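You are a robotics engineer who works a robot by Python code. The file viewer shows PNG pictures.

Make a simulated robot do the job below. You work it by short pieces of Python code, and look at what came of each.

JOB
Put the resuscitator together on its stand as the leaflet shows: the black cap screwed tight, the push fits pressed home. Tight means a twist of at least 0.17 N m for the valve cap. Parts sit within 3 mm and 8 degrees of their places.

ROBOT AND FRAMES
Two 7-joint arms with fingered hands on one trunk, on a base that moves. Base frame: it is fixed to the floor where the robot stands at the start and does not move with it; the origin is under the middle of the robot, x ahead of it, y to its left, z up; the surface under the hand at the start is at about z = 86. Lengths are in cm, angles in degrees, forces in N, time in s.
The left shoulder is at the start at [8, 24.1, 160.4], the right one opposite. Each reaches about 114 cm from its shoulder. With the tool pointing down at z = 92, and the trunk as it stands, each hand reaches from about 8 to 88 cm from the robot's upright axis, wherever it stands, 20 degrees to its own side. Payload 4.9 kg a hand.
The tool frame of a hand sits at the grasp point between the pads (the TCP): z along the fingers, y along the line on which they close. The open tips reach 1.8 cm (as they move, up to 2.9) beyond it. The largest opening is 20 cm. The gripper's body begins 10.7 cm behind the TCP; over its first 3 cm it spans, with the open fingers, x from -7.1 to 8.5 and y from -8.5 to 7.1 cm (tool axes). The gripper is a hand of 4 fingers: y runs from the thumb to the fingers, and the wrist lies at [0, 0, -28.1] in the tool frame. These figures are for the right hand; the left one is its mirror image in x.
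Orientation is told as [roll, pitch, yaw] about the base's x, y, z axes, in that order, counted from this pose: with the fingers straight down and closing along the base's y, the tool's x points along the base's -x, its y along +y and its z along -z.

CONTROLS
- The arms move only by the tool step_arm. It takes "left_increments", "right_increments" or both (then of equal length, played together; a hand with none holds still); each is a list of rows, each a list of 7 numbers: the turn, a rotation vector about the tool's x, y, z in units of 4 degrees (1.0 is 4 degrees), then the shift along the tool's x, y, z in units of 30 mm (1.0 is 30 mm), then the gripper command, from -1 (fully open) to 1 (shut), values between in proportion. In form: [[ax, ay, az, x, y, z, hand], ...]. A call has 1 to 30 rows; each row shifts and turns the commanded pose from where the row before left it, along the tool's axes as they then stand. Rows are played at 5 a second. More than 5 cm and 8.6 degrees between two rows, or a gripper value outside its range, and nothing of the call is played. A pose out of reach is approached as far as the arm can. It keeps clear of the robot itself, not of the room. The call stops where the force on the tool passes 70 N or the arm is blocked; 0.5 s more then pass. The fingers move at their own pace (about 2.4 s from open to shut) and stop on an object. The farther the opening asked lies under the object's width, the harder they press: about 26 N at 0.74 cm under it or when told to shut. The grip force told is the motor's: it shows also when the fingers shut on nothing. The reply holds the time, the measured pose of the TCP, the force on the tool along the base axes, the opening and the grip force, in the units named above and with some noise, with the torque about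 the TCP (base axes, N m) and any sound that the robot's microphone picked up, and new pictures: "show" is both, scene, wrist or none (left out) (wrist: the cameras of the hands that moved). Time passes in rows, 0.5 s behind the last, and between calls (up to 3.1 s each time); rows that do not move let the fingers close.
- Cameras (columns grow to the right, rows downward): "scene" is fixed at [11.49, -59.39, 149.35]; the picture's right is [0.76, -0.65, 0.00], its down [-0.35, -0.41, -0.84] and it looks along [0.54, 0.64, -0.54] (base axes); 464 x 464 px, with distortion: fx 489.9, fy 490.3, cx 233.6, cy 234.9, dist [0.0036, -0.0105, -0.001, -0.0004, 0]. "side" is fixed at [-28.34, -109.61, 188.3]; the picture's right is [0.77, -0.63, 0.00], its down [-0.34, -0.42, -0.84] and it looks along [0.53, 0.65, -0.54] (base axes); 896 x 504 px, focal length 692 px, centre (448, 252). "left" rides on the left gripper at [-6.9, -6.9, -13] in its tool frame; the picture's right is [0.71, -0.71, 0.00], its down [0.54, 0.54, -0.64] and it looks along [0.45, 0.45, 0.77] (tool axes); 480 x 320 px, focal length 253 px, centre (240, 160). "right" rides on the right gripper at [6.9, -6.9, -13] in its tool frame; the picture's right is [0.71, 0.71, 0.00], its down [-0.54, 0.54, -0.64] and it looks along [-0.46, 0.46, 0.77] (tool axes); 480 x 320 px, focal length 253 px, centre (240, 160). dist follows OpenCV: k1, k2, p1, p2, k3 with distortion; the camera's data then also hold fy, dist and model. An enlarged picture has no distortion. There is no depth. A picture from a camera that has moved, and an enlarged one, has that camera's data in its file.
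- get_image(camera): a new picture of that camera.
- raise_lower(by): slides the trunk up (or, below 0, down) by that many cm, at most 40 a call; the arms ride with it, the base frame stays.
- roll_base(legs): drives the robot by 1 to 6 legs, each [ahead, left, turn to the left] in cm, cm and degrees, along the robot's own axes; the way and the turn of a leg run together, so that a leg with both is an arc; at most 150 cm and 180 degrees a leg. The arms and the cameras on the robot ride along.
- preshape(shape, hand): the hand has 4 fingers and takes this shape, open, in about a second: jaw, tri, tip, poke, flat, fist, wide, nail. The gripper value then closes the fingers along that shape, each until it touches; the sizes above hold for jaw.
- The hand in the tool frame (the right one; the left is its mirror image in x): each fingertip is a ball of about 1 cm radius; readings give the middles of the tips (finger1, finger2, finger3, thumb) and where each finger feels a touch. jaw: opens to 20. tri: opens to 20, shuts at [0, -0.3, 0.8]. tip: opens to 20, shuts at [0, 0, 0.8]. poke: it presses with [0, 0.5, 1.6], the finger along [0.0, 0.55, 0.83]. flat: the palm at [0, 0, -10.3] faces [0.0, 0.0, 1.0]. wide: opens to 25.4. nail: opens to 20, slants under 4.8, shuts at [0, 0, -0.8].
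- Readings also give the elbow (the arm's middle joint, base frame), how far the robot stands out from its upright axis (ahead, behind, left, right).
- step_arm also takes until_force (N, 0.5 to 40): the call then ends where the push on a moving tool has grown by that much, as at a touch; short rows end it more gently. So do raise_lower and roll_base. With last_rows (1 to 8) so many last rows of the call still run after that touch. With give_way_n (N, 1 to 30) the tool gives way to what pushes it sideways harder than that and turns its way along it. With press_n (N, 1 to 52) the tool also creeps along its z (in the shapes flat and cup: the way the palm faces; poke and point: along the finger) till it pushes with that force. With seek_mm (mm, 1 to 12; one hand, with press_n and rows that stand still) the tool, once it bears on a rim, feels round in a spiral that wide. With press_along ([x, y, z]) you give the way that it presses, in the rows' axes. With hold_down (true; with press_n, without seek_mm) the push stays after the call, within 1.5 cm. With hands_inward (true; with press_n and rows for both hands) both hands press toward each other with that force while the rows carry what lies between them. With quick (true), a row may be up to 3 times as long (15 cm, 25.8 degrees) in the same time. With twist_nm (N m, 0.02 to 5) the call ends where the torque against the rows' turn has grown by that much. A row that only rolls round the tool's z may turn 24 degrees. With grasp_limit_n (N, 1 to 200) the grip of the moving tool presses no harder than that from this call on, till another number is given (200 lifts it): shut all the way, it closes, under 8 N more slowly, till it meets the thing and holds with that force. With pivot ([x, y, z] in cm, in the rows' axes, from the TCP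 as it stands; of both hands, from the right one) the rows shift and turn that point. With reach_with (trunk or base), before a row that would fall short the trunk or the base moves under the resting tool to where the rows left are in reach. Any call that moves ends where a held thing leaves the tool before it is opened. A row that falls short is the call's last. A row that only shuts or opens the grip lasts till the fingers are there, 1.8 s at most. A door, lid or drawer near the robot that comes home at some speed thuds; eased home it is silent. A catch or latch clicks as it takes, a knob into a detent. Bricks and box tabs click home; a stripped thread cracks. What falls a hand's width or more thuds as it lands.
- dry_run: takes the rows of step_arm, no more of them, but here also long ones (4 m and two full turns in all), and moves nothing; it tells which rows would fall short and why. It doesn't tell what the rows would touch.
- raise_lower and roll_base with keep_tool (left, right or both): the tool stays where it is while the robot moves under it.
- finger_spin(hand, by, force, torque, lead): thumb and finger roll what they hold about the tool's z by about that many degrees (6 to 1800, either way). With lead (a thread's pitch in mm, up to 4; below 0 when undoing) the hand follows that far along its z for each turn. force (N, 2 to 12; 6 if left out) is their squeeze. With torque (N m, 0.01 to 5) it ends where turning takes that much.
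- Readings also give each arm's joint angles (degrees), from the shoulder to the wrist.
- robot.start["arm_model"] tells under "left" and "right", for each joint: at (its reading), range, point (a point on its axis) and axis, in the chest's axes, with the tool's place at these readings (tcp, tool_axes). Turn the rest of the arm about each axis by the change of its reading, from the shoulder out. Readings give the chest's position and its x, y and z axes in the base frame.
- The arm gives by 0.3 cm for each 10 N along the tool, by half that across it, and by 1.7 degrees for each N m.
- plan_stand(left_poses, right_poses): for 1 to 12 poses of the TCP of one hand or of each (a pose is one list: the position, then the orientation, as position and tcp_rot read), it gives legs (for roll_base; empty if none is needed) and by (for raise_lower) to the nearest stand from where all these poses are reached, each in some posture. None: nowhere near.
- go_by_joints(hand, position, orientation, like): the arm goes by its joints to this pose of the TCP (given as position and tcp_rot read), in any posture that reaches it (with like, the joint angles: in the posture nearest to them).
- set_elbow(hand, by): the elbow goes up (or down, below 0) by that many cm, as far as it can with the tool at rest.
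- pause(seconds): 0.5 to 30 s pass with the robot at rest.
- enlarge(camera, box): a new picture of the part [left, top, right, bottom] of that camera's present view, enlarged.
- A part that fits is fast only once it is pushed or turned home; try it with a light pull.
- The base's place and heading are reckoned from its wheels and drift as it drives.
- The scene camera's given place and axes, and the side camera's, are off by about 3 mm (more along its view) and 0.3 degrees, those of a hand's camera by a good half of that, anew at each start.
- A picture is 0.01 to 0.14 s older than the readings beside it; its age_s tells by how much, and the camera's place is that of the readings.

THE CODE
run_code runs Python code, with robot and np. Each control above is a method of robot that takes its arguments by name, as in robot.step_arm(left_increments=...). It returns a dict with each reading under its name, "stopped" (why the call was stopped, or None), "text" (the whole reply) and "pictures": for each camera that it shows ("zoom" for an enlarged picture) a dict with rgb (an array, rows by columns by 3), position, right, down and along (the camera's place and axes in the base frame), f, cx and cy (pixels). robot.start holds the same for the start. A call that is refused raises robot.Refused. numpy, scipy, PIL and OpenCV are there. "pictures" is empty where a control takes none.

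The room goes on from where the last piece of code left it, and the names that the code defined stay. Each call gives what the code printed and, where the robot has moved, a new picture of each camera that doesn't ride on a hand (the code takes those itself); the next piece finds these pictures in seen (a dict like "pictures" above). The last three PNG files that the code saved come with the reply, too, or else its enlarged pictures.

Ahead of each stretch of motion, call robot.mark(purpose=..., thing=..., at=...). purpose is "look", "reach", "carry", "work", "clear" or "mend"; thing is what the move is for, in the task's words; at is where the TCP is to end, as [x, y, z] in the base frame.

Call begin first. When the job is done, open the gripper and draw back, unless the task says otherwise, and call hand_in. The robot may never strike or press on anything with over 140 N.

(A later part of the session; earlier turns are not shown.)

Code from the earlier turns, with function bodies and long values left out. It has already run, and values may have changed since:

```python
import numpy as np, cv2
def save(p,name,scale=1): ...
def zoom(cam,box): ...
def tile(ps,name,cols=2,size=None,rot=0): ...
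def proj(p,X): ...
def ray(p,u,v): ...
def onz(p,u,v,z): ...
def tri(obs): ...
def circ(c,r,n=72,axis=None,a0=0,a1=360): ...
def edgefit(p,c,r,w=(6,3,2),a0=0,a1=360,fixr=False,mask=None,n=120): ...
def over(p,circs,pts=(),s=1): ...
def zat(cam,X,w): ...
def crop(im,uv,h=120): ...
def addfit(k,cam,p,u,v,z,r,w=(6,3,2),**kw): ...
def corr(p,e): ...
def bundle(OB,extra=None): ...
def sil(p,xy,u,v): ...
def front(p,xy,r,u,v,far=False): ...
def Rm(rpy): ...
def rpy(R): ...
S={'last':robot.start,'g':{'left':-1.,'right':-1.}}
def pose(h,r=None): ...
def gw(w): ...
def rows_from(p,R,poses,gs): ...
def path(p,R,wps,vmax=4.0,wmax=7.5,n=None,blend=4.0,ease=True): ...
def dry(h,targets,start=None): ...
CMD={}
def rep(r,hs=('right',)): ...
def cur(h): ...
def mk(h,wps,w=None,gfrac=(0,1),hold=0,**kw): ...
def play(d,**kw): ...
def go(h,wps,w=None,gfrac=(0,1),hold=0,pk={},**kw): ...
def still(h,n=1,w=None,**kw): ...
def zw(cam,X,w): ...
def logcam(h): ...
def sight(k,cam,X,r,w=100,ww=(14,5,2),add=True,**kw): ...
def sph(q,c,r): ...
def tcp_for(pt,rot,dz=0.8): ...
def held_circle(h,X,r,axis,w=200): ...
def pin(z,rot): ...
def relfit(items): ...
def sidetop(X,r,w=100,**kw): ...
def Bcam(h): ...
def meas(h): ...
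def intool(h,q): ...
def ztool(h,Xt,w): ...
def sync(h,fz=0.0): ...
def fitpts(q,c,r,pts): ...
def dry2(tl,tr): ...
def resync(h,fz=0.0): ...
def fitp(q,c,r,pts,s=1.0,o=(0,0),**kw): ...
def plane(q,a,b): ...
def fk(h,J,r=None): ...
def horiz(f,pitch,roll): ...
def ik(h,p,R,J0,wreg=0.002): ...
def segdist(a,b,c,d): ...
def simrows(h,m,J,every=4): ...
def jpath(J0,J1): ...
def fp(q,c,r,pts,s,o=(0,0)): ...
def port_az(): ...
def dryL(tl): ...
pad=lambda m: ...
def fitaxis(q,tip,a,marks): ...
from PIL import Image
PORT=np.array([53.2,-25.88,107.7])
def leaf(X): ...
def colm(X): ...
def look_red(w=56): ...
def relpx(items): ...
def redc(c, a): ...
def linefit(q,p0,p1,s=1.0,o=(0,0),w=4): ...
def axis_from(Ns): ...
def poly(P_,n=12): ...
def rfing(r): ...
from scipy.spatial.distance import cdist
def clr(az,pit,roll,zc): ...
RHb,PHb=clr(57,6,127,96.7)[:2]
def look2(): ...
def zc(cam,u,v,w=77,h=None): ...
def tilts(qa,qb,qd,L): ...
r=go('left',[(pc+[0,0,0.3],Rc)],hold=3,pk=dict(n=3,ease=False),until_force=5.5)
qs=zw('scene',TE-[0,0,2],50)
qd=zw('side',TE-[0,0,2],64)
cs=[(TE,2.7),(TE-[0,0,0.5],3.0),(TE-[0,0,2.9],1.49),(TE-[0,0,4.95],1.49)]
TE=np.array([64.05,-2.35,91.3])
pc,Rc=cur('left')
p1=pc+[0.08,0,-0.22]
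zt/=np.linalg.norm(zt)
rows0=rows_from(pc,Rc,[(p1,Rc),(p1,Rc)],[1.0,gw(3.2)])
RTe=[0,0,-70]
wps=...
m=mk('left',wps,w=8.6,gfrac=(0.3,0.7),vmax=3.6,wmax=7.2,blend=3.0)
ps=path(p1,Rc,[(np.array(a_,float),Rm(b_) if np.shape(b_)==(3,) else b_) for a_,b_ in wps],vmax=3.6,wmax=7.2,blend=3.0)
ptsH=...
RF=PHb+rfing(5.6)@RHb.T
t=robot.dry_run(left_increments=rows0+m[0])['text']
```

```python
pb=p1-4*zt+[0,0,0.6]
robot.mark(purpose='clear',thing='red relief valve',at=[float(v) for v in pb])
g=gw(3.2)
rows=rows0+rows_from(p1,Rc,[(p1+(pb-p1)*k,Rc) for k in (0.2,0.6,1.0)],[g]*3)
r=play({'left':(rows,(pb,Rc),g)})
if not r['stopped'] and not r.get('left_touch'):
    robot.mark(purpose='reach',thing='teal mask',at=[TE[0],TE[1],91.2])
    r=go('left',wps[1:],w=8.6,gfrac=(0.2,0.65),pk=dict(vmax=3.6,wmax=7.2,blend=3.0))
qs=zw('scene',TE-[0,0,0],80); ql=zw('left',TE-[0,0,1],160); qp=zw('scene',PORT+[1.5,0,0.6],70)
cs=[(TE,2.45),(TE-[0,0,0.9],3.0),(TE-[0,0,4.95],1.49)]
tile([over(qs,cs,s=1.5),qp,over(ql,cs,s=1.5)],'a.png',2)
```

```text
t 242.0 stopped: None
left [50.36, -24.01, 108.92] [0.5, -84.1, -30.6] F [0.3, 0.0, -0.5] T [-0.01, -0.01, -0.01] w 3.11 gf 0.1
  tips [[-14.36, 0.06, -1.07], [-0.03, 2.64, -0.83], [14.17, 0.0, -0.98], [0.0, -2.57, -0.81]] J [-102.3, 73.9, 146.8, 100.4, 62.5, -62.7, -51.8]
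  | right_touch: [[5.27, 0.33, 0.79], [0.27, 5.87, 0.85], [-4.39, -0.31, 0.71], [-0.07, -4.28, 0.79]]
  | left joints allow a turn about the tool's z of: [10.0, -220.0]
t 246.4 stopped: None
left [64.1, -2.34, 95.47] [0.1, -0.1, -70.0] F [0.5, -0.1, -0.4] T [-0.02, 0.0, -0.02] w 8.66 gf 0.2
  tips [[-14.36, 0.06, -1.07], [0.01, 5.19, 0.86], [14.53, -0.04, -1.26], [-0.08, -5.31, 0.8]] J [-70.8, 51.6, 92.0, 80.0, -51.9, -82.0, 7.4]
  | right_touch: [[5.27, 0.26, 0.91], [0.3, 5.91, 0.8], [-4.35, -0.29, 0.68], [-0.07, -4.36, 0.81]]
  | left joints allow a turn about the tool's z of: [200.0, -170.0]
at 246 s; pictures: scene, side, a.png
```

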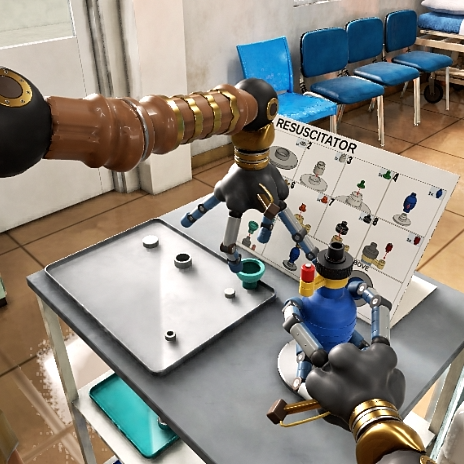

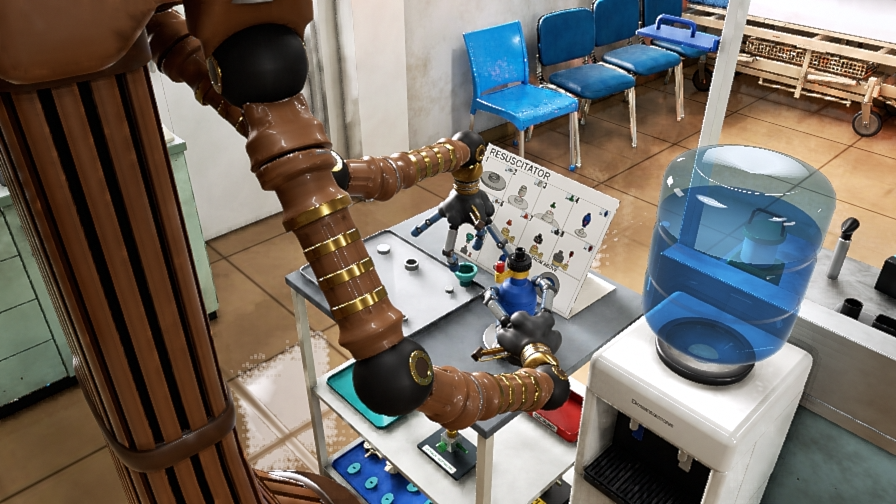

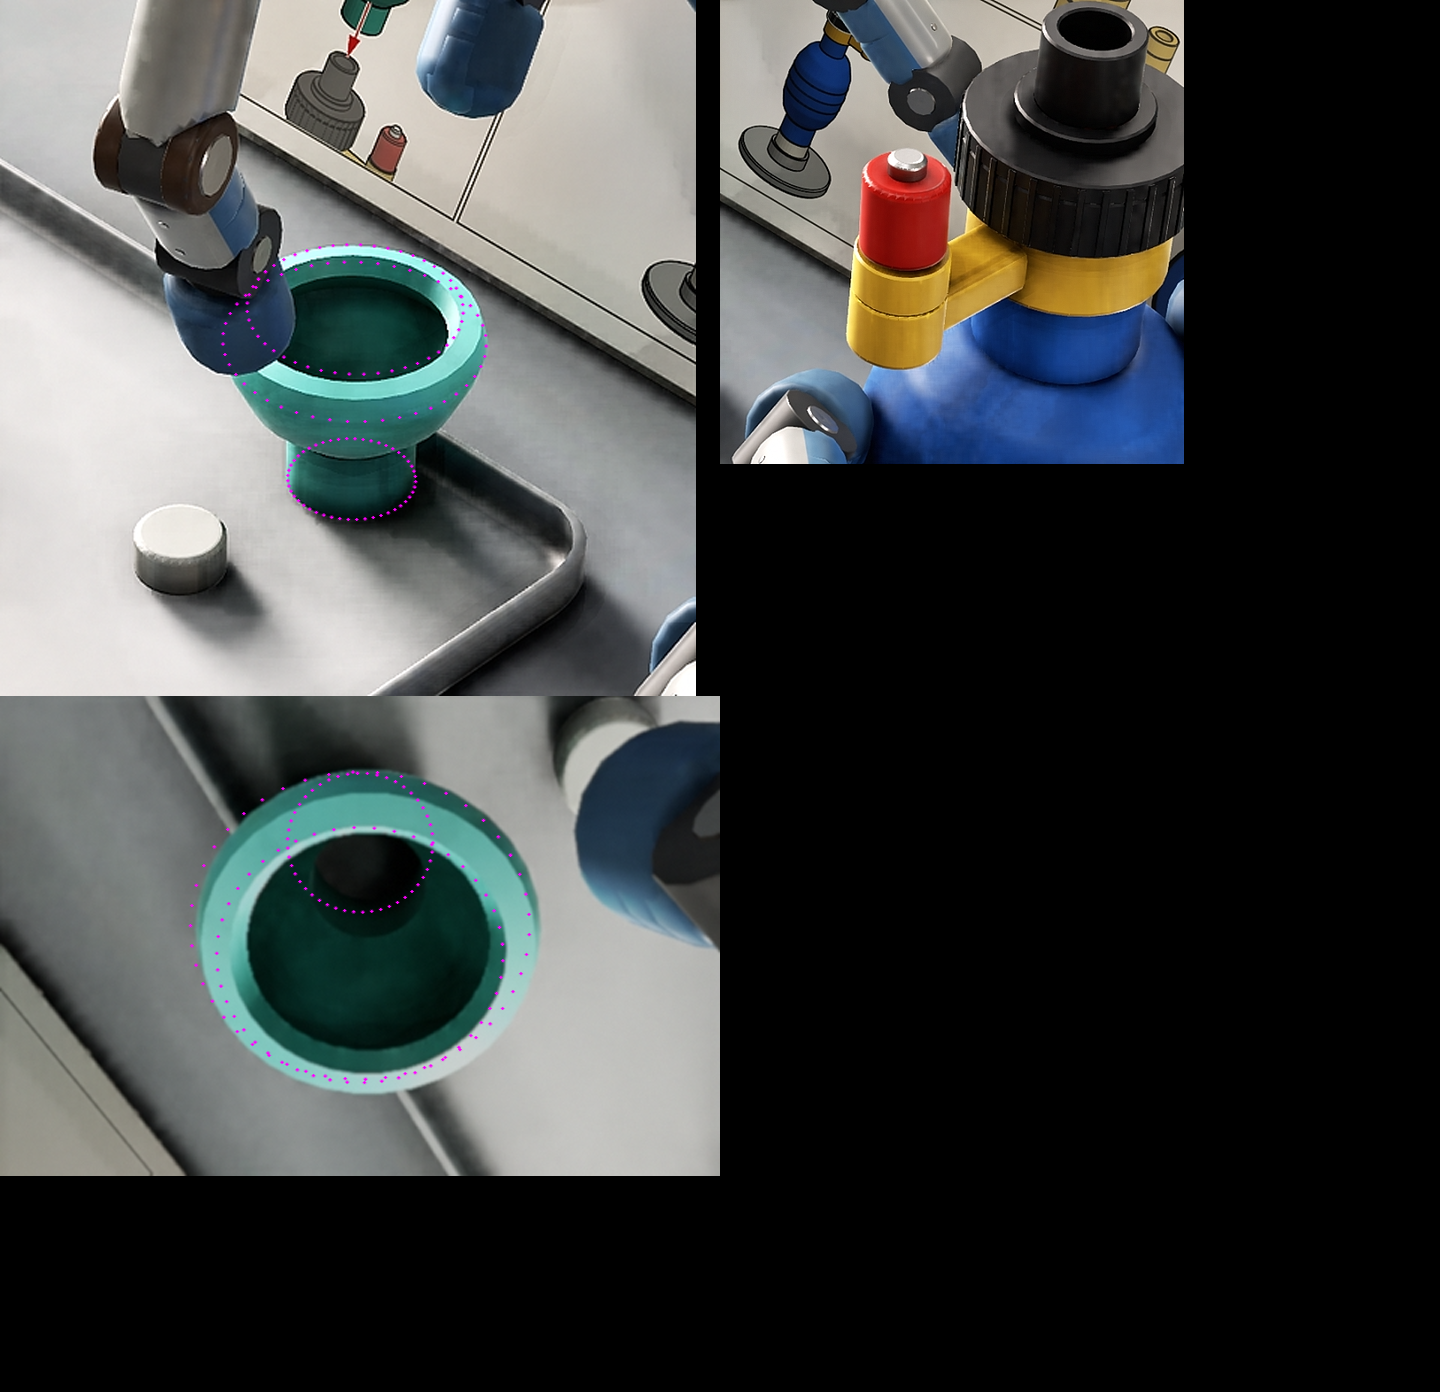

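```python
p,R=meas('left')
Xt=R.T@(TE-p); qt=ztool('left',Xt+[0,0,0.7],160)
# the ridge between the lit top and the outer band, as a circle in the tool frame
best=None
c_,r_,e_=edgefit(qt,[Xt[0],Xt[1],Xt[2]+0.0],2.36,w=(8,3,2)); print('inner ridge',c_,r_,e_)
c2,r2,e2=edgefit(qt,[c_[0],c_[1],Xt[2]+0.35],2.86,w=(4,2),a0=0,a1=360); print('outer ridge',c2,r2,e2)
cs_,rs_,es_=edgefit(qs,[TE[0],TE[1],90.95],2.86,w=(5,2),a0=230,a1=400); print('scene',cs_,rs_,es_)
pc,Rc=cur('left'); print(pc+Rc@c_,pc+Rc@c2,p+R@c2)
tile([over(qt,[(c_,r_),(c2,r2)],s=2)],'a.png',1)
```

```text
inner ridge [ 0.05085075 -0.27129143  4.18444696] 2.305022851765597 0.5963117765462511
outer ridge [ 0.1016943  -0.20364207  4.53444696] 2.903244955201077 0.21723484205304033
scene [64.02800263 -2.35134798 90.95      ] 2.8906549026056765 0.21333725803065953
[63.77767746 -2.39500306 91.31555304] [63.82385755 -2.32408831 90.96555304] [63.9326841  -2.25177089 90.94949505]
at 246 s; pictures: a.png
```

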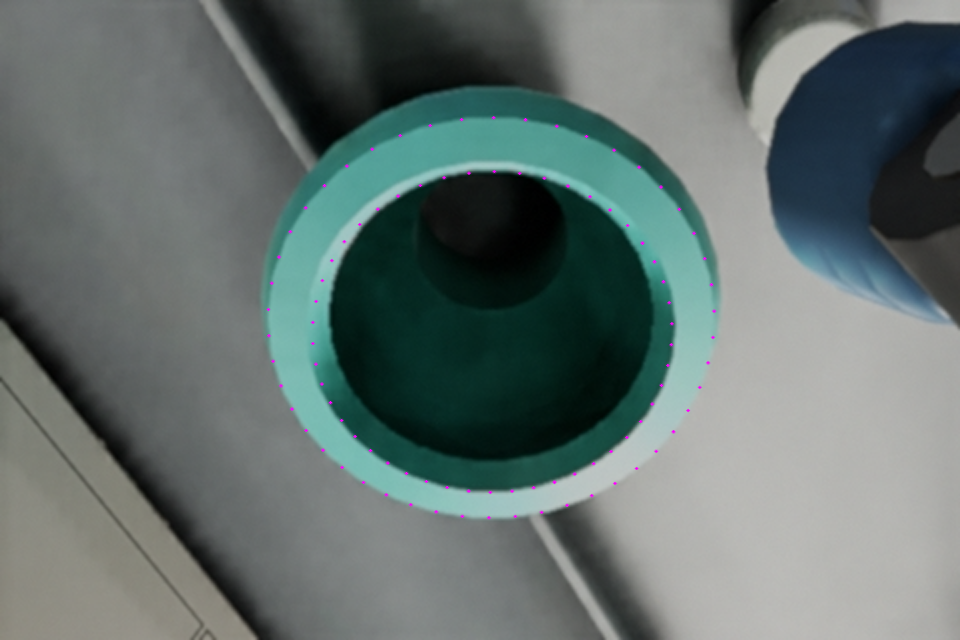

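```python
G=np.array([63.89,-2.3,91.2])
r=go('left',[(G,RTe)],pk=dict(vmax=1.6))
r=still('left',3,w=0,grasp_limit_n=8)
qs=zw('scene',TE-[0,0,1],80); qT=ztool('left',[0,0,1.5],190); qd=zw('side',TE-[0,0,1],90)
tile([qs,qT,qd],'a.png',2)
```

```text
t 248.1 stopped: None
left [63.95, -2.25, 91.09] [0.1, -0.2, -70.0] F [-0.2, -0.1, 0.0] T [0.01, -0.03, -0.03] w 8.66 gf 0.0
  tips [[-14.36, 0.06, -1.07], [0.01, 5.19, 0.86], [14.53, -0.04, -1.26], [-0.08, -5.31, 0.8]] J [-69.4, 49.2, 92.3, 74.8, -50.2, -78.1, 9.5]
  | right_touch: [[5.37, 0.35, 0.91], [0.32, 5.88, 0.81], [-4.43, -0.28, 0.61], [-0.18, -4.26, 0.72]]
  | left joints allow a turn about the tool's z of: [200.0, -170.0]
t 250.6 stopped: None
left [64.0, -2.39, 91.29] [-0.1, -0.2, -70.0] F [-0.6, -0.6, 4.3] T [-0.03, 0.12, -0.01] w 4.79 gf 4.9
  tips [[-13.21, 0.0, -0.24], [-0.03, 3.36, -0.77], [13.01, -0.01, -0.18], [0.02, -3.54, -0.28]] J [-69.3, 49.3, 92.3, 74.8, -50.2, -78.4, 9.4]
  | left_mean force: [-0.58, -0.11, 1.36]
  | left_touch: [-, [-0.58, 2.72, 0.19], -, [0.34, -3.08, 0.52]]
  | right_mean force: [0.16, 0.17, 0.17]
  | right_touch: [[5.37, 0.32, 0.88], [0.31, 5.93, 0.79], [-4.4, -0.33, 0.75], [-0.13, -4.45, 0.89]]
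  | left joints allow a turn about the tool's z of: [200.0, -170.0]
at 251 s; pictures: scene, side, a.png
```

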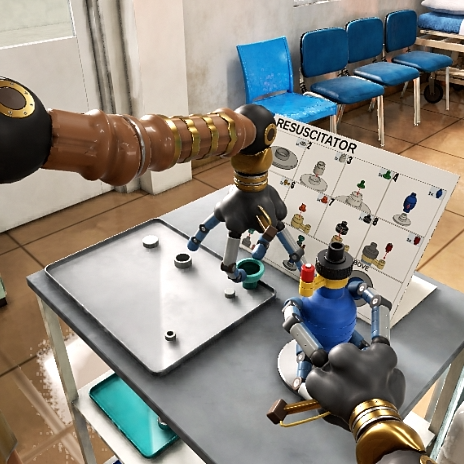

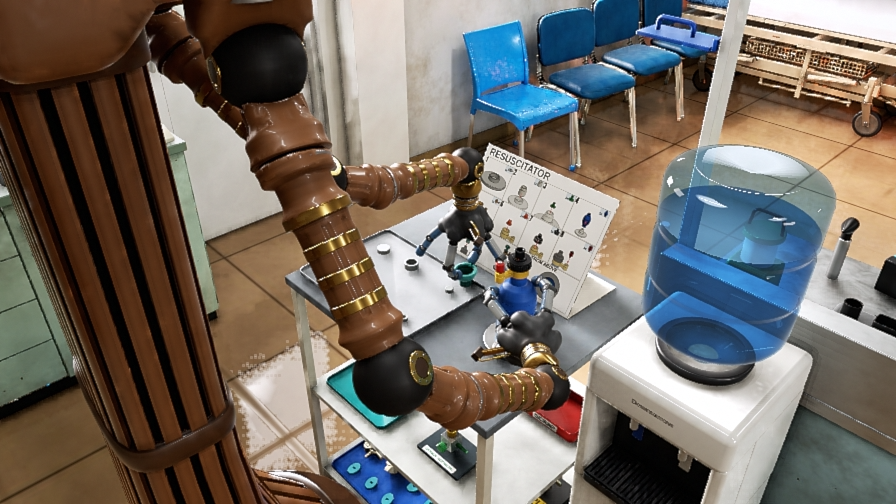

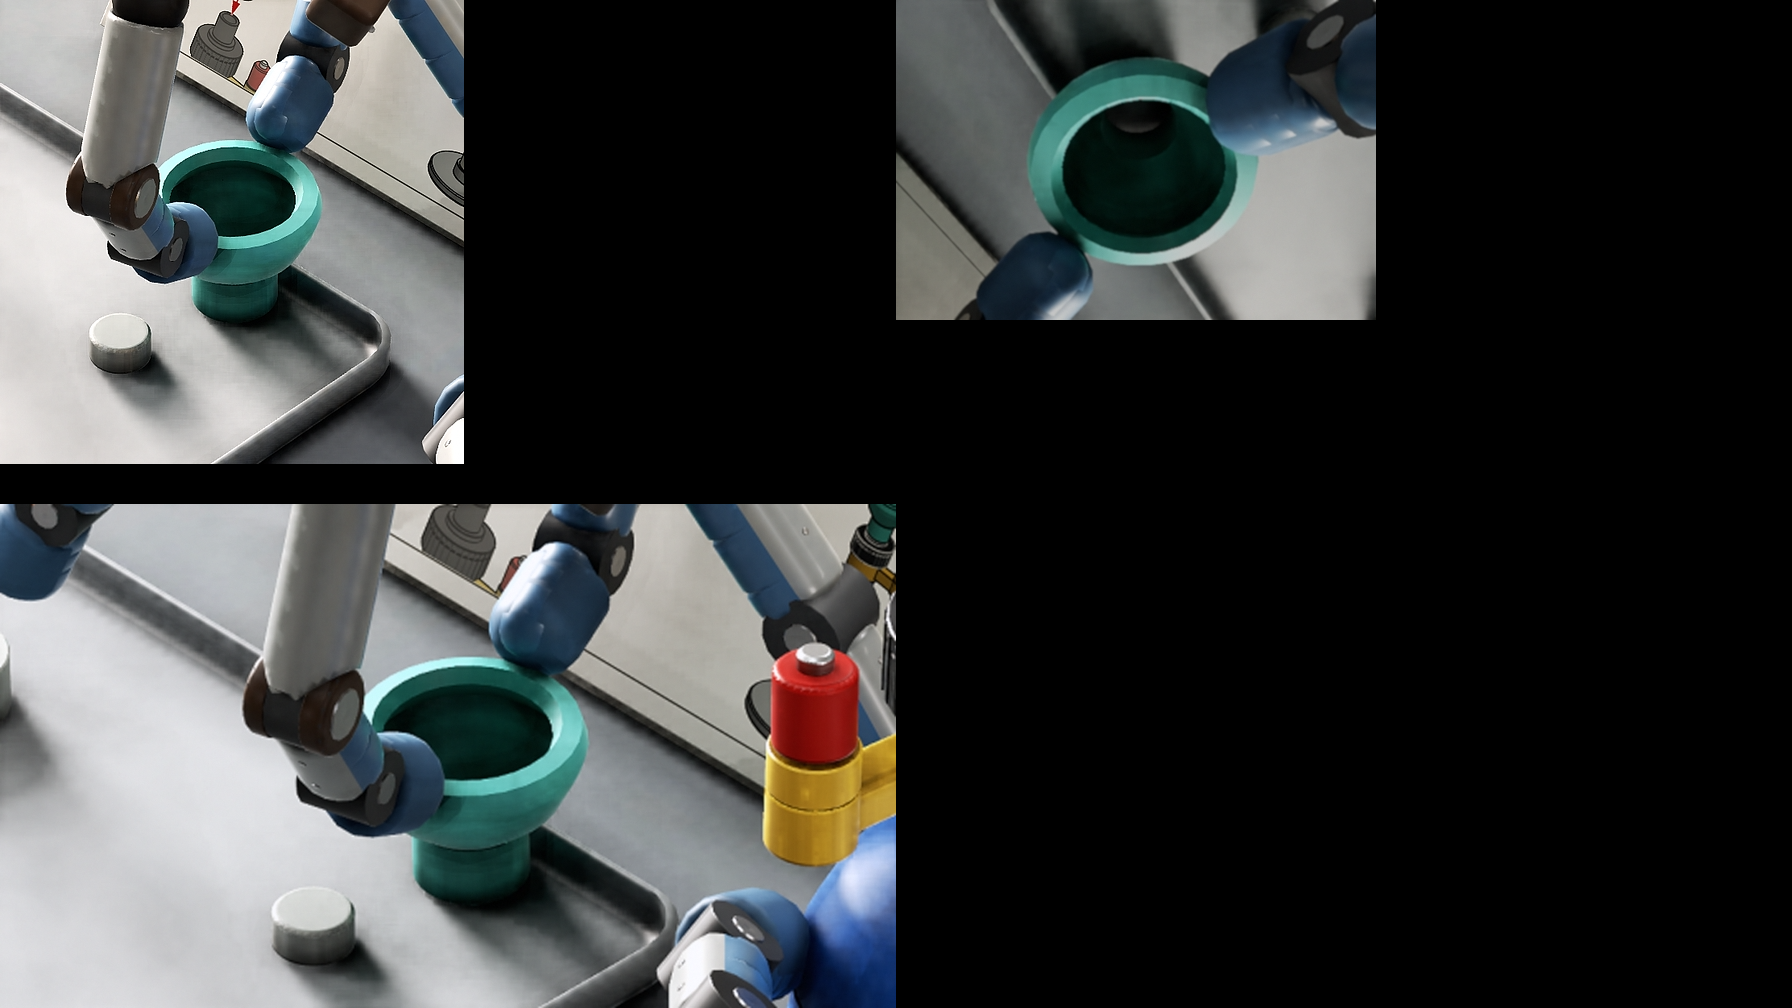

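```python
robot.mark(purpose='mend',thing='teal mask',at=[float(v) for v in G])
pc,Rc=cur('left'); up=pc+[-0.3,0,4.0]; g=gw(8.4)
rows=rows_from(pc,Rc,[(pc+[0,0,0.2],Rc),(pc+[0,0,1.0],Rc),(pc+[-0.1,0,2.4],Rc),(pc+[-0.25,0,3.6],Rc),(up,Rc)],[g]*5)
rows=[[0]*6+[g]]+rows
r=play({'left':(rows,(up,Rc),g)})
r=robot.preshape(shape='tip',hand='left'); S['g']['left']=-1; print(r['stopped'],r['left_fingertips'],r.get('left_touch'))
g=gw(8.2); S['g']['left']=g
m=mk('left',[(G,RTe)],vmax=1.6)
r=play({'left':([[0]*6+[g]]+m[0],m[1],g)})
qs=zw('scene',TE-[0,0,1],80); qT=ztool('left',[0,0,1.5],190); qd=zw('side',TE-[0,0,1],90)
c2,r2,e2=edgefit(qT,[0,0,0.2],2.9,w=(8,3,2),fixr=True); print('outer ridge',c2,r2,e2)
tile([qs,over(qT,[(c2,r2)]),qd],'a.png',2)
```

```text
t 253.6 stopped: None
left [63.66, -2.28, 95.15] [0.0, -0.2, -69.9] F [0.3, -0.1, -0.9] T [0.02, 0.04, -0.01] w 8.36 gf 0.0
  tips [[-14.68, 0.01, -1.35], [0.07, 5.15, 0.81], [14.52, 0.02, -1.23], [0.06, -5.09, 0.8]] J [-71.5, 50.5, 91.5, 80.7, -50.6, -82.7, 7.8]
  | right_touch: [[5.33, 0.38, 0.89], [0.27, 5.94, 0.79], [-4.42, -0.29, 0.68], [-0.05, -4.32, 0.77]]
  | left joints allow a turn about the tool's z of: [200.0, -170.0]
None [[-14.68, 0.01, -1.35], [0.03, 10.86, 0.85], [14.52, 0.02, -1.23], [0.01, -10.89, 0.8]] None
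t 258.5 stopped: None
left [64.01, -2.31, 91.12] [0.0, -0.1, -70.0] F [0.0, 0.9, 0.1] T [0.01, 0.0, -0.02] w 8.27 gf 0.0
  tips [[-14.35, -0.06, -1.09], [-0.02, 5.01, 0.76], [14.63, 0.0, -1.39], [0.01, -5.09, 0.78]] J [-69.3, 49.0, 92.1, 74.7, -50.1, -78.2, 9.7]
  | right_touch: [[5.25, 0.39, 0.82], [0.36, 5.85, 0.86], [-4.44, -0.34, 0.72], [-0.06, -4.27, 0.84]]
  | left joints allow a turn about the tool's z of: [200.0, -170.0]
outer ridge [ 0.0509727  -0.06437303  0.2       ] 2.9 0.24250607209091737
at 258 s; pictures: scene, side, a.png
```

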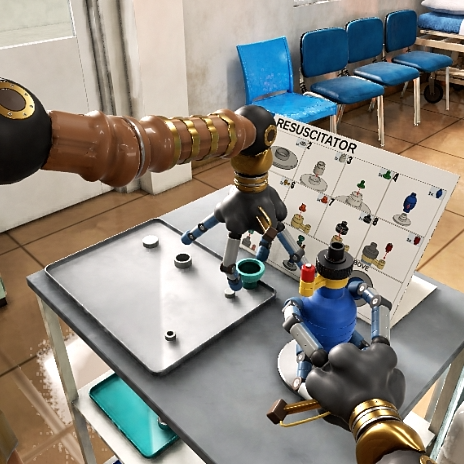

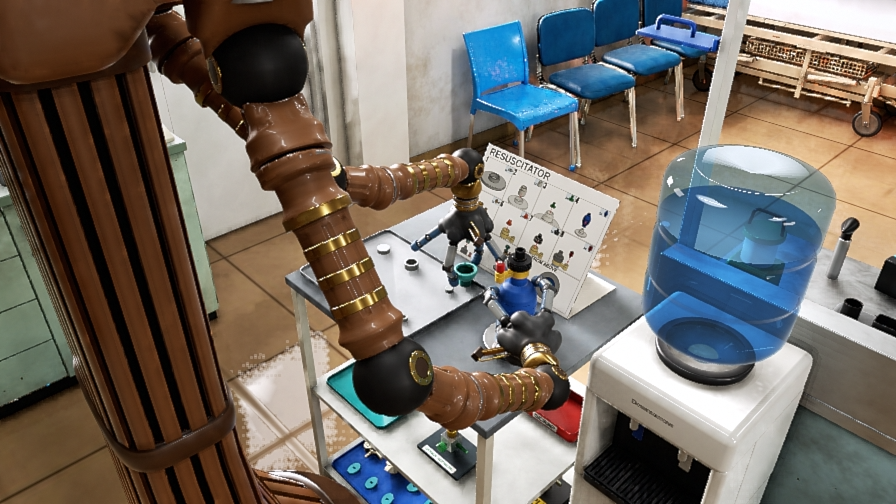

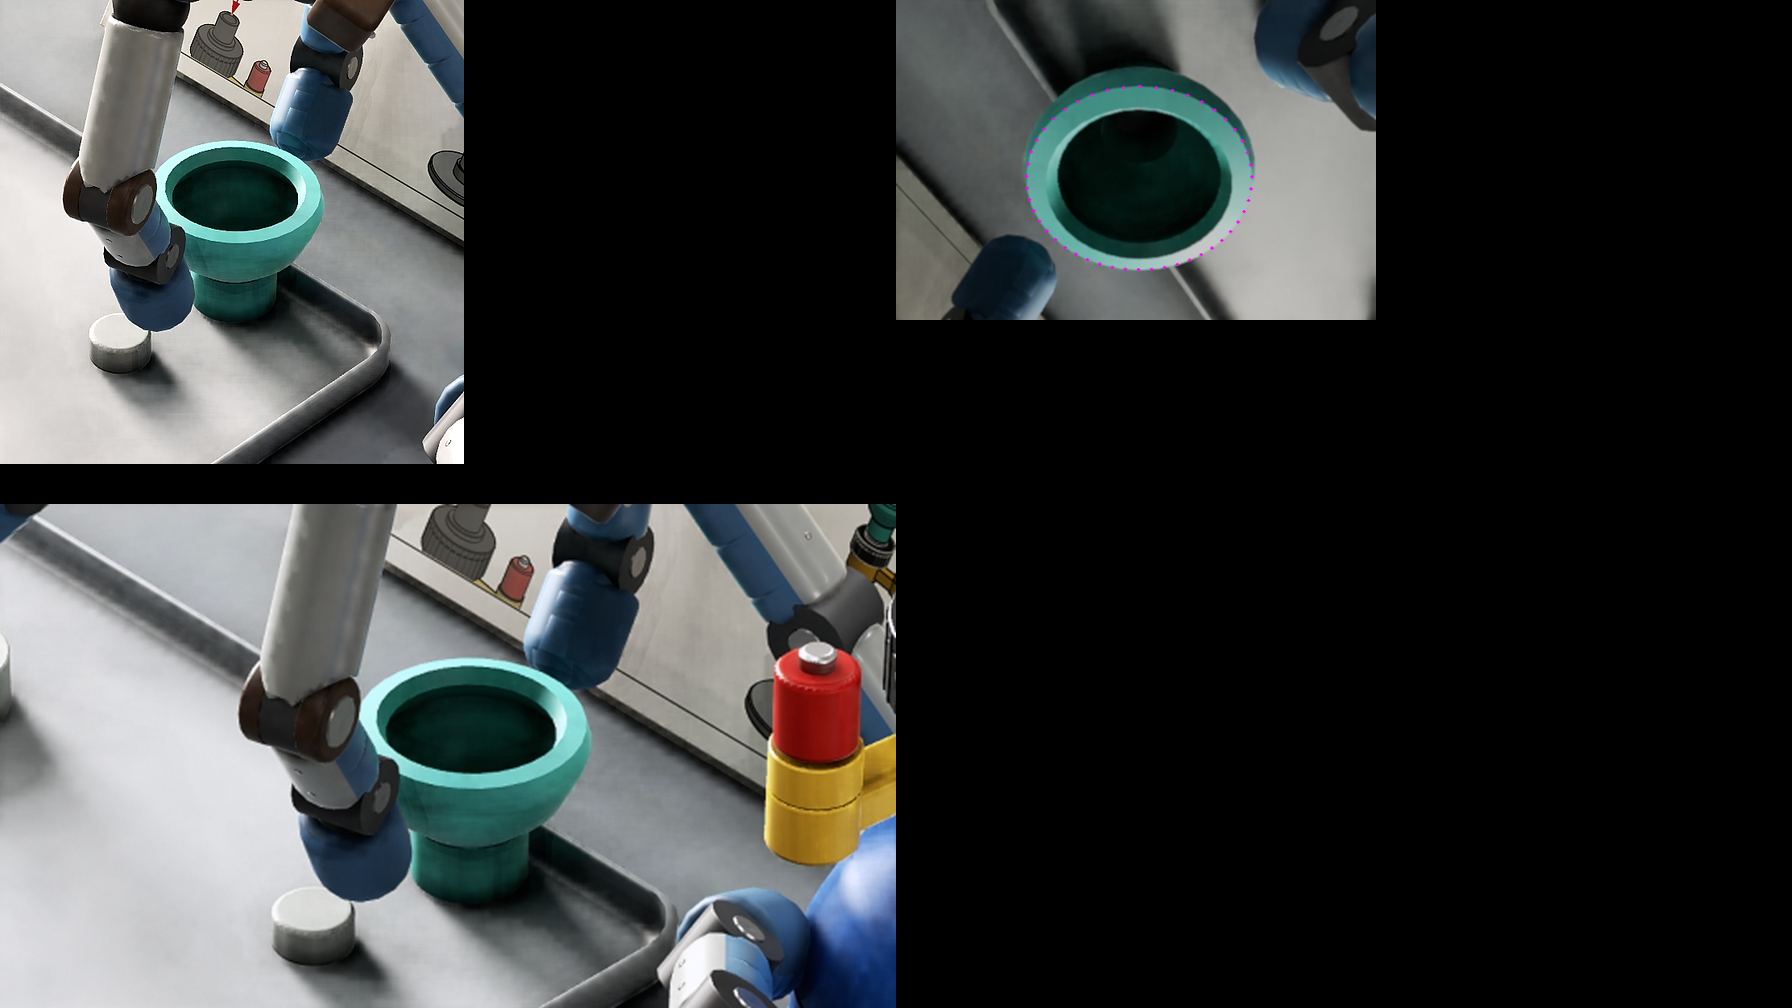

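```python
r=still('left',3,w=0,grasp_limit_n=8)
qs=zw('scene',TE-[0,0,1],80); qT=ztool('left',[0,0,1.5],190); qd=zw('side',TE-[0,0,1],90)
c2,r2,e2=edgefit(qT,[0,0,0.2],2.9,w=(8,3,2),fixr=True); print('outer ridge',c2,r2,e2)
tile([qs,over(qT,[(c2,r2)]),qd],'a.png',2)
```

```text
t 261.0 stopped: None
left [63.98, -2.26, 91.14] [0.0, -0.2, -70.0] F [0.5, 0.7, 0.1] T [-0.01, 0.0, 0.04] w 5.57 gf 8.1
  tips [[-12.13, -0.01, 0.4], [-0.07, 3.49, 0.83], [12.26, -0.05, 0.3], [0.03, -3.73, 0.69]] J [-69.4, 49.0, 92.1, 74.8, -50.0, -78.3, 9.6]
  | left_mean force: [0.14, 0.09, -0.1]
  | left_touch: [-, [0.03, 2.77, 0.57], -, [0.05, -3.07, 0.74]]
  | right_mean force: [0.15, 0.25, -0.13]
  | right_touch: [[5.38, 0.23, 0.93], [0.28, 5.86, 0.74], [-4.4, -0.25, 0.74], [-0.09, -4.21, 0.74]]
  | left joints allow a turn about the tool's z of: [200.0, -170.0]
outer ridge [-0.00032388 -0.21822177  0.2       ] 2.9 0.5349215038040817
at 261 s; pictures: scene, side, a.png
```

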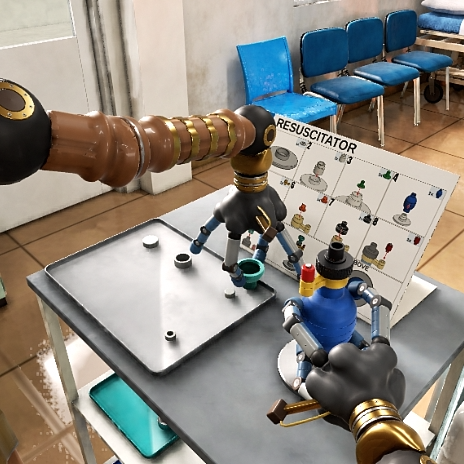

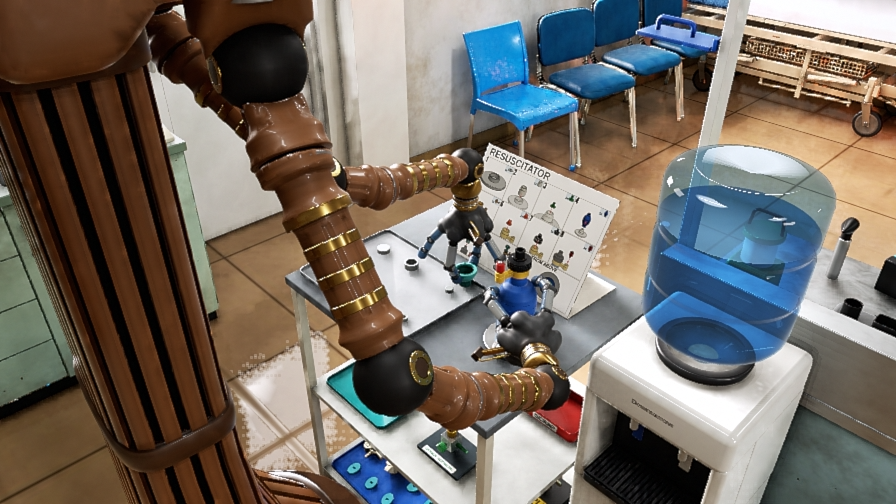

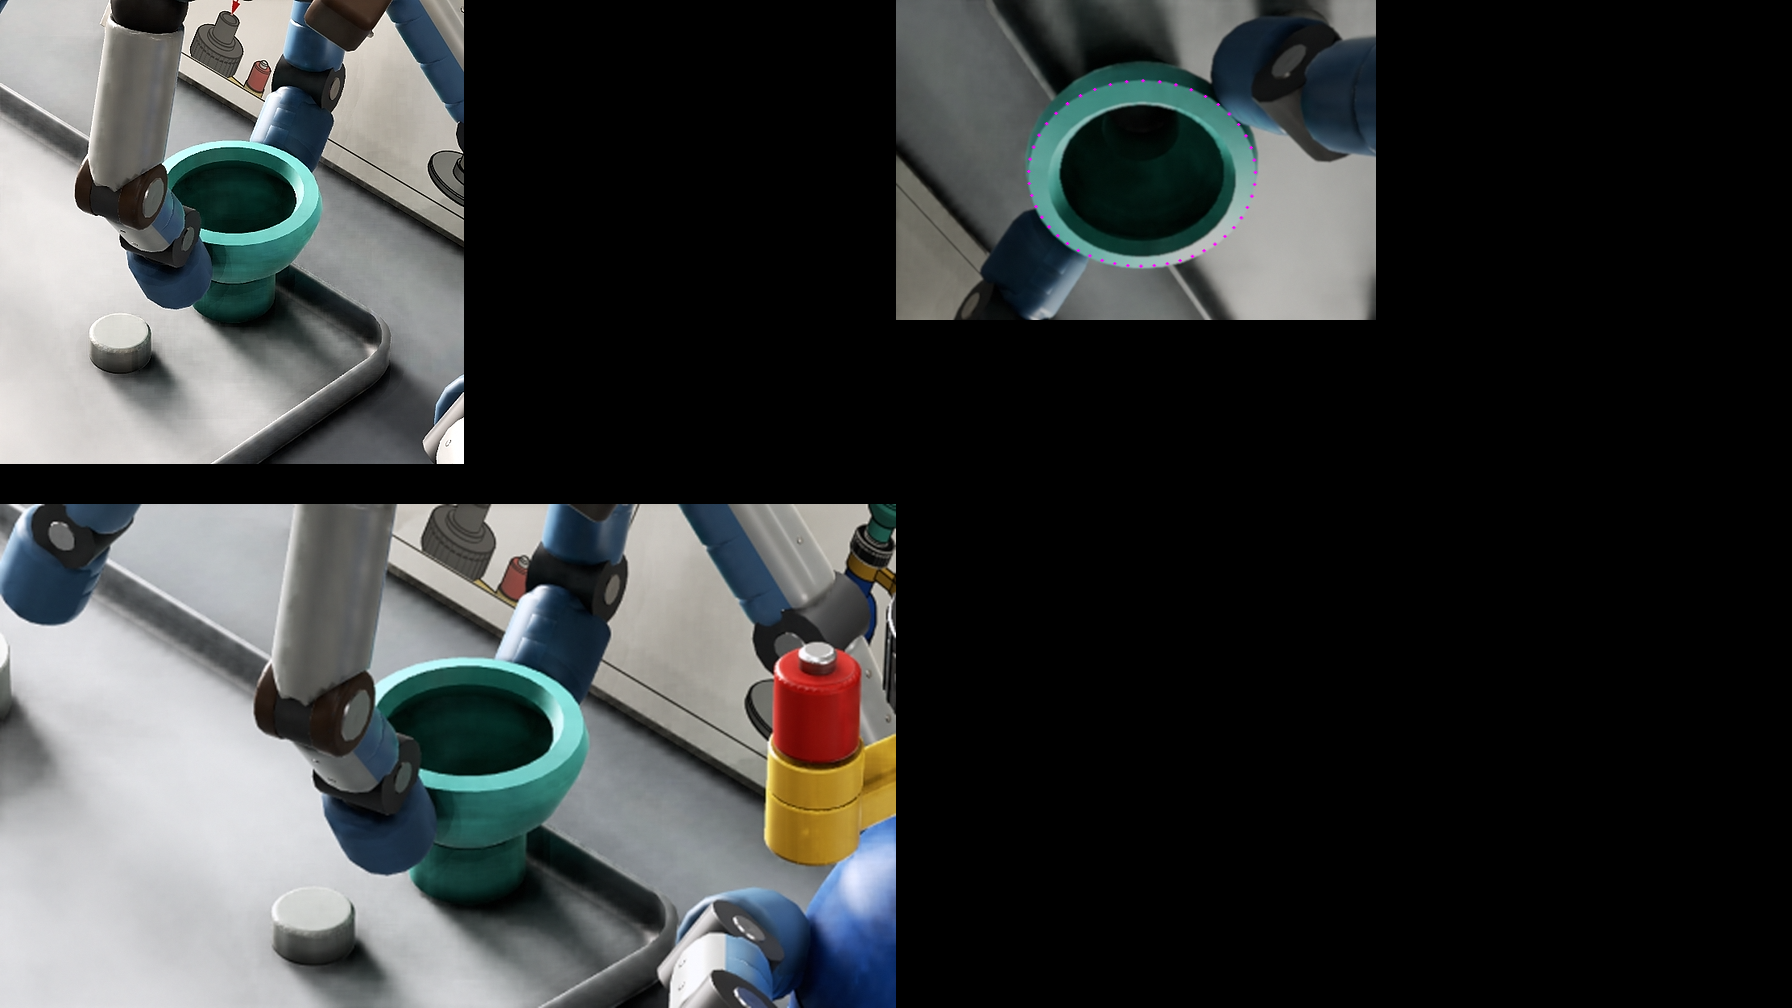

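```python
SP=np.array([58.5,-25.95,110.85])
q1=zw('scene',SP-[0,0,1],50); q2_=zw('side',SP-[0,0,1],50)
s1,ra1,e1=edgefit(q1,SP,1.08,w=(12,4,2),a0=-50,a1=120,fixr=True); s1i,rb1,e1i=edgefit(q1,s1,0.77,w=(4,2))
s2,ra2,e2=edgefit(q2_,SP,1.08,w=(12,4,2),a0=-50,a1=120,fixr=True); s2i,rb2,e2i=edgefit(q2_,s2,0.77,w=(4,2))
print(s1,e1,s1i,rb1,e1i); print(s2,e2,s2i,rb2,e2i)
tile([over(q1,[(s1i,1.1),(s1i,0.77),(s1i-[0,0,1.75],1.1),(s1i-[0,0,1.75],1.5)],s=1.5),over(q2_,[(s2i,1.1),(s2i,0.77)])],'a.png',2)
MF=np.array([0.02,-0.15,4.8]); RM=[0,0,-15]
HV=s1i+[0,0,1.0]-Rm(RM)@MF; print(HV)
wps=[([63.6,-2.5,100],RTe),([61.5,-8,116],[0,0,-50]),(HV+[0.3,4,1.8],[0,0,-20]),(HV,RM)]
m=mk('left',wps,vmax=3.4,wmax=6,blend=3.0); print(len(m[0]))
pc,Rc=cur('left')
ps=path(pc,Rc,[(np.array(a_,float),Rm(b_)) for a_,b_ in wps],vmax=3.4,wmax=6,blend=3.0,n=80)
for k,(t,rad) in {**ptsH,'foot':([0,0,4.3],1.5)}.items():
    Xs_=np.array([a_+b_@t for a_,b_ in ps])
    print(k,'leaflet',round(min(leaf(x) for x in Xs_)-rad,1),'column',round(min(colm(x) for x in Xs_)-rad,1),'right fingers',round(cdist(Xs_,RF).min()-rad-1.3,1))
print(np.round([a_+b_@MF for a_,b_ in ps[55::3]],1))
print(robot.dry_run(left_increments=m[0])['text'])
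```

```text
[ 58.49759017 -26.02560311 110.85      ] 0.2708910612059619 [ 58.52234188 -26.00653346 110.85      ] 0.7985209814428695 0.21589848030731718
[ 58.45514494 -26.09948139 110.85      ] 0.29976769870709474 [ 58.43220983 -26.1153457  110.85      ] 0.7422845956970381 0.24419384171056135
[ 58.58048325 -25.86682097 116.65      ]
17
f1 leaflet 5.8 column 8.7 right fingers 10.7
f3 leaflet 12.6 column 13.7 right fingers 15.2
cam leaflet 18.4 column 9.7 right fingers 9.9
th leaflet 16.9 column 10.0 right fingers 15.4
f2 leaflet 4.9 column 10.7 right fingers 19.0
foot leaflet 5.8 column 0.1 right fingers 8.1
[[ 60.2 -14.2 112.3]
 [ 60.  -15.7 112.5]
 [ 59.7 -17.2 112.8]
 [ 59.4 -18.7 113.1]
 [ 59.1 -20.2 113.3]
 [ 58.9 -21.8 113.2]
 [ 58.7 -23.4 112.9]
 [ 58.6 -25.  112.3]
 [ 58.5 -26.  111.9]]
every row is in reach
left fingertips at the last pose, as now bent (base frame): [[70.3, -29.0, 116.2], [59.5, -22.4, 115.8], [46.7, -22.6, 116.2], [57.6, -29.5, 115.8]]
at 261 s; pictures: scene, side, a.png
```

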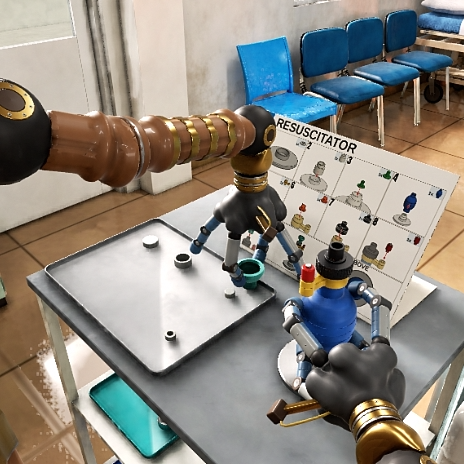

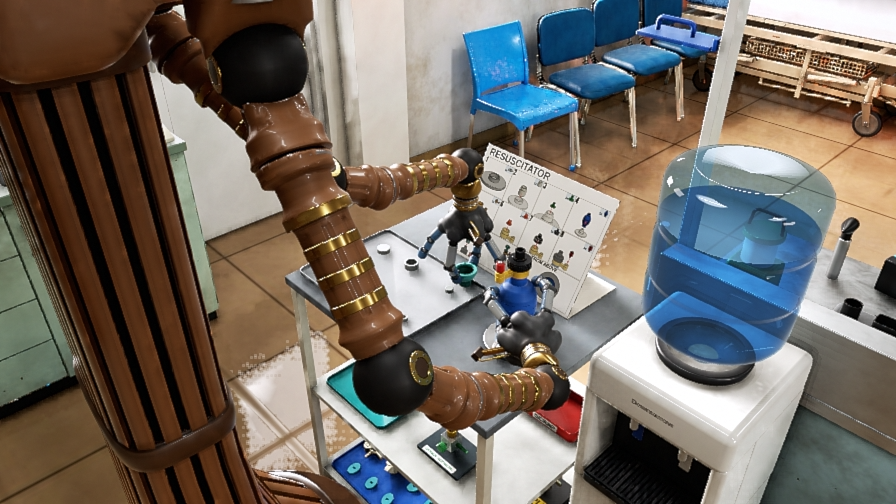

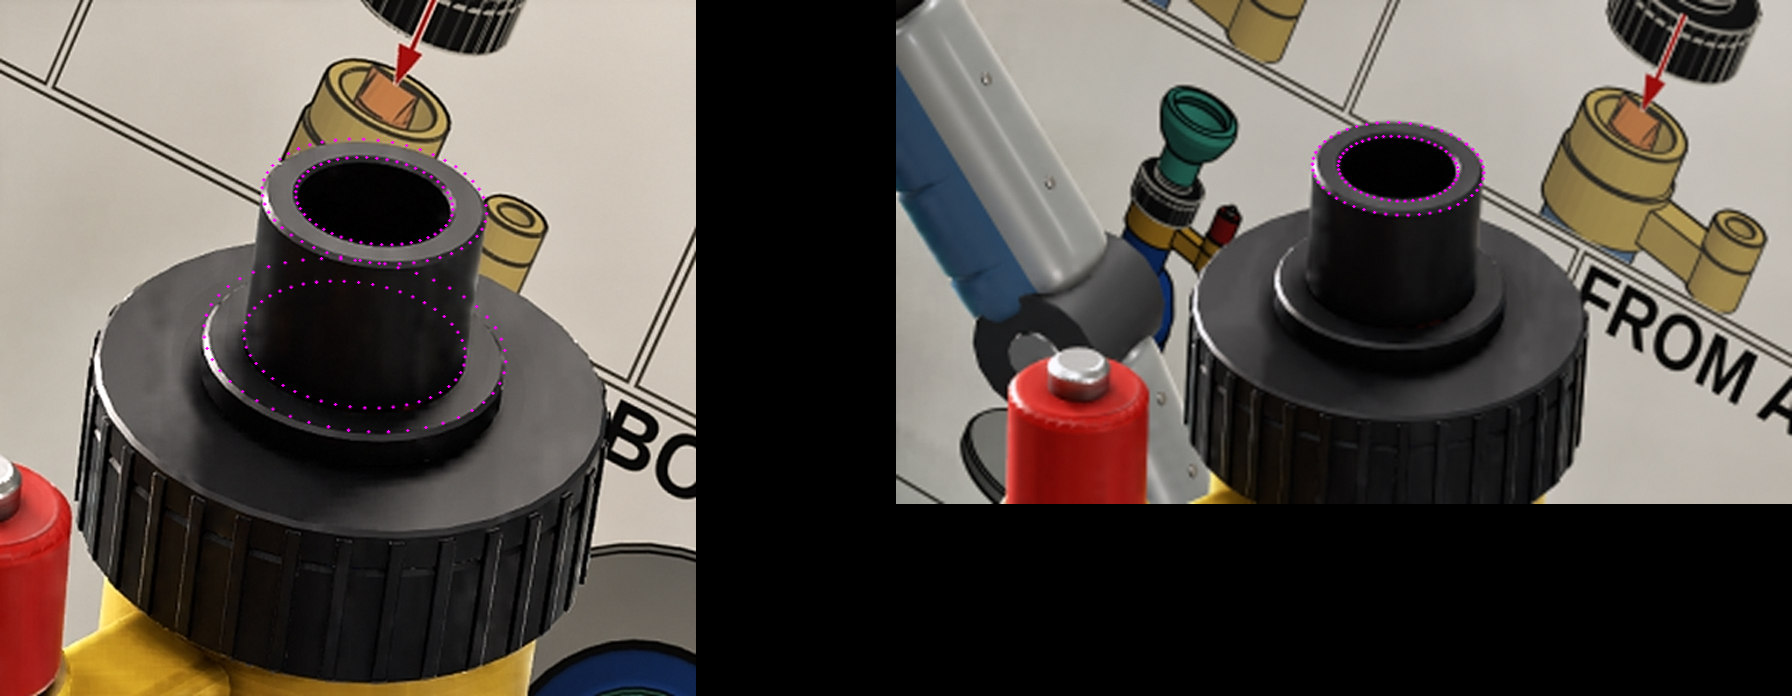

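```python
SP=s1i.copy()
wps[2]=(HV+[0.3,3.5,2.2],[0,0,-20])
robot.mark(purpose='carry',thing='teal mask',at=[float(v) for v in HV])
r=go('left',wps,pk=dict(vmax=3.0,wmax=6,blend=3.0))
def look_mask(MFt=None):
    p,R=meas('left'); F0=p+R@MF; up=-R[:,2]; print('TCP',np.round(p,2),np.round(rpy(R),1),'foot',np.round(F0,2))
    qs=zw('scene',SP+[0,0,1.8],80); qd=zw('side',SP+[0,0,1.8],90); ql=zw('left',SP+[0,0,1.5],170)
    cs=[(F0,1.49,up),(F0+4.6*up,2.9,up),(SP,1.1),(SP-[0,0,1.75],1.5),(SP-[0,0,2.15],2.58)]
    im=np.zeros((1300,1900,3),np.uint8)
    im[:928,:928]=over(qs,cs,s=2); im[:640,940:1900]=over(ql,cs,s=2); im[660:1164,940:1836]=over(qd,cs)
    Image.fromarray(im[:1170]).save('a.png'); return p,R,F0,qs,qd,ql
p,R,F0,qs,qd,ql=look_mask()
```

```text
t 265.2 stopped: None
left [58.63, -25.84, 116.69] [-0.1, -0.2, -15.2] F [-1.2, 0.1, 0.0] T [0.01, 0.02, -0.01] w 5.48 gf 8.0
  tips [[-11.54, 0.02, 0.63], [0.08, 3.59, 0.79], [11.56, -0.01, 0.59], [-0.02, -3.69, 0.82]] J [-82.9, 71.8, 85.6, 78.4, -71.1, -90.1, 80.0]
  | left_touch: [-, [0.03, 2.92, 0.6], -, [-0.11, -2.92, 0.7]]
  | right_touch: [[5.27, 0.27, 0.91], [0.32, 5.96, 0.78], [-4.4, -0.39, 0.76], [-0.08, -4.28, 0.79]]
  | left joints allow a turn about the tool's z of: [270.0, -60.0]
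TCP [ 58.65 -25.89 116.67] [ -0.1  -0.2 -15.3] foot [ 58.6  -26.04 111.87]
at 265 s; pictures: scene, side, a.png
```

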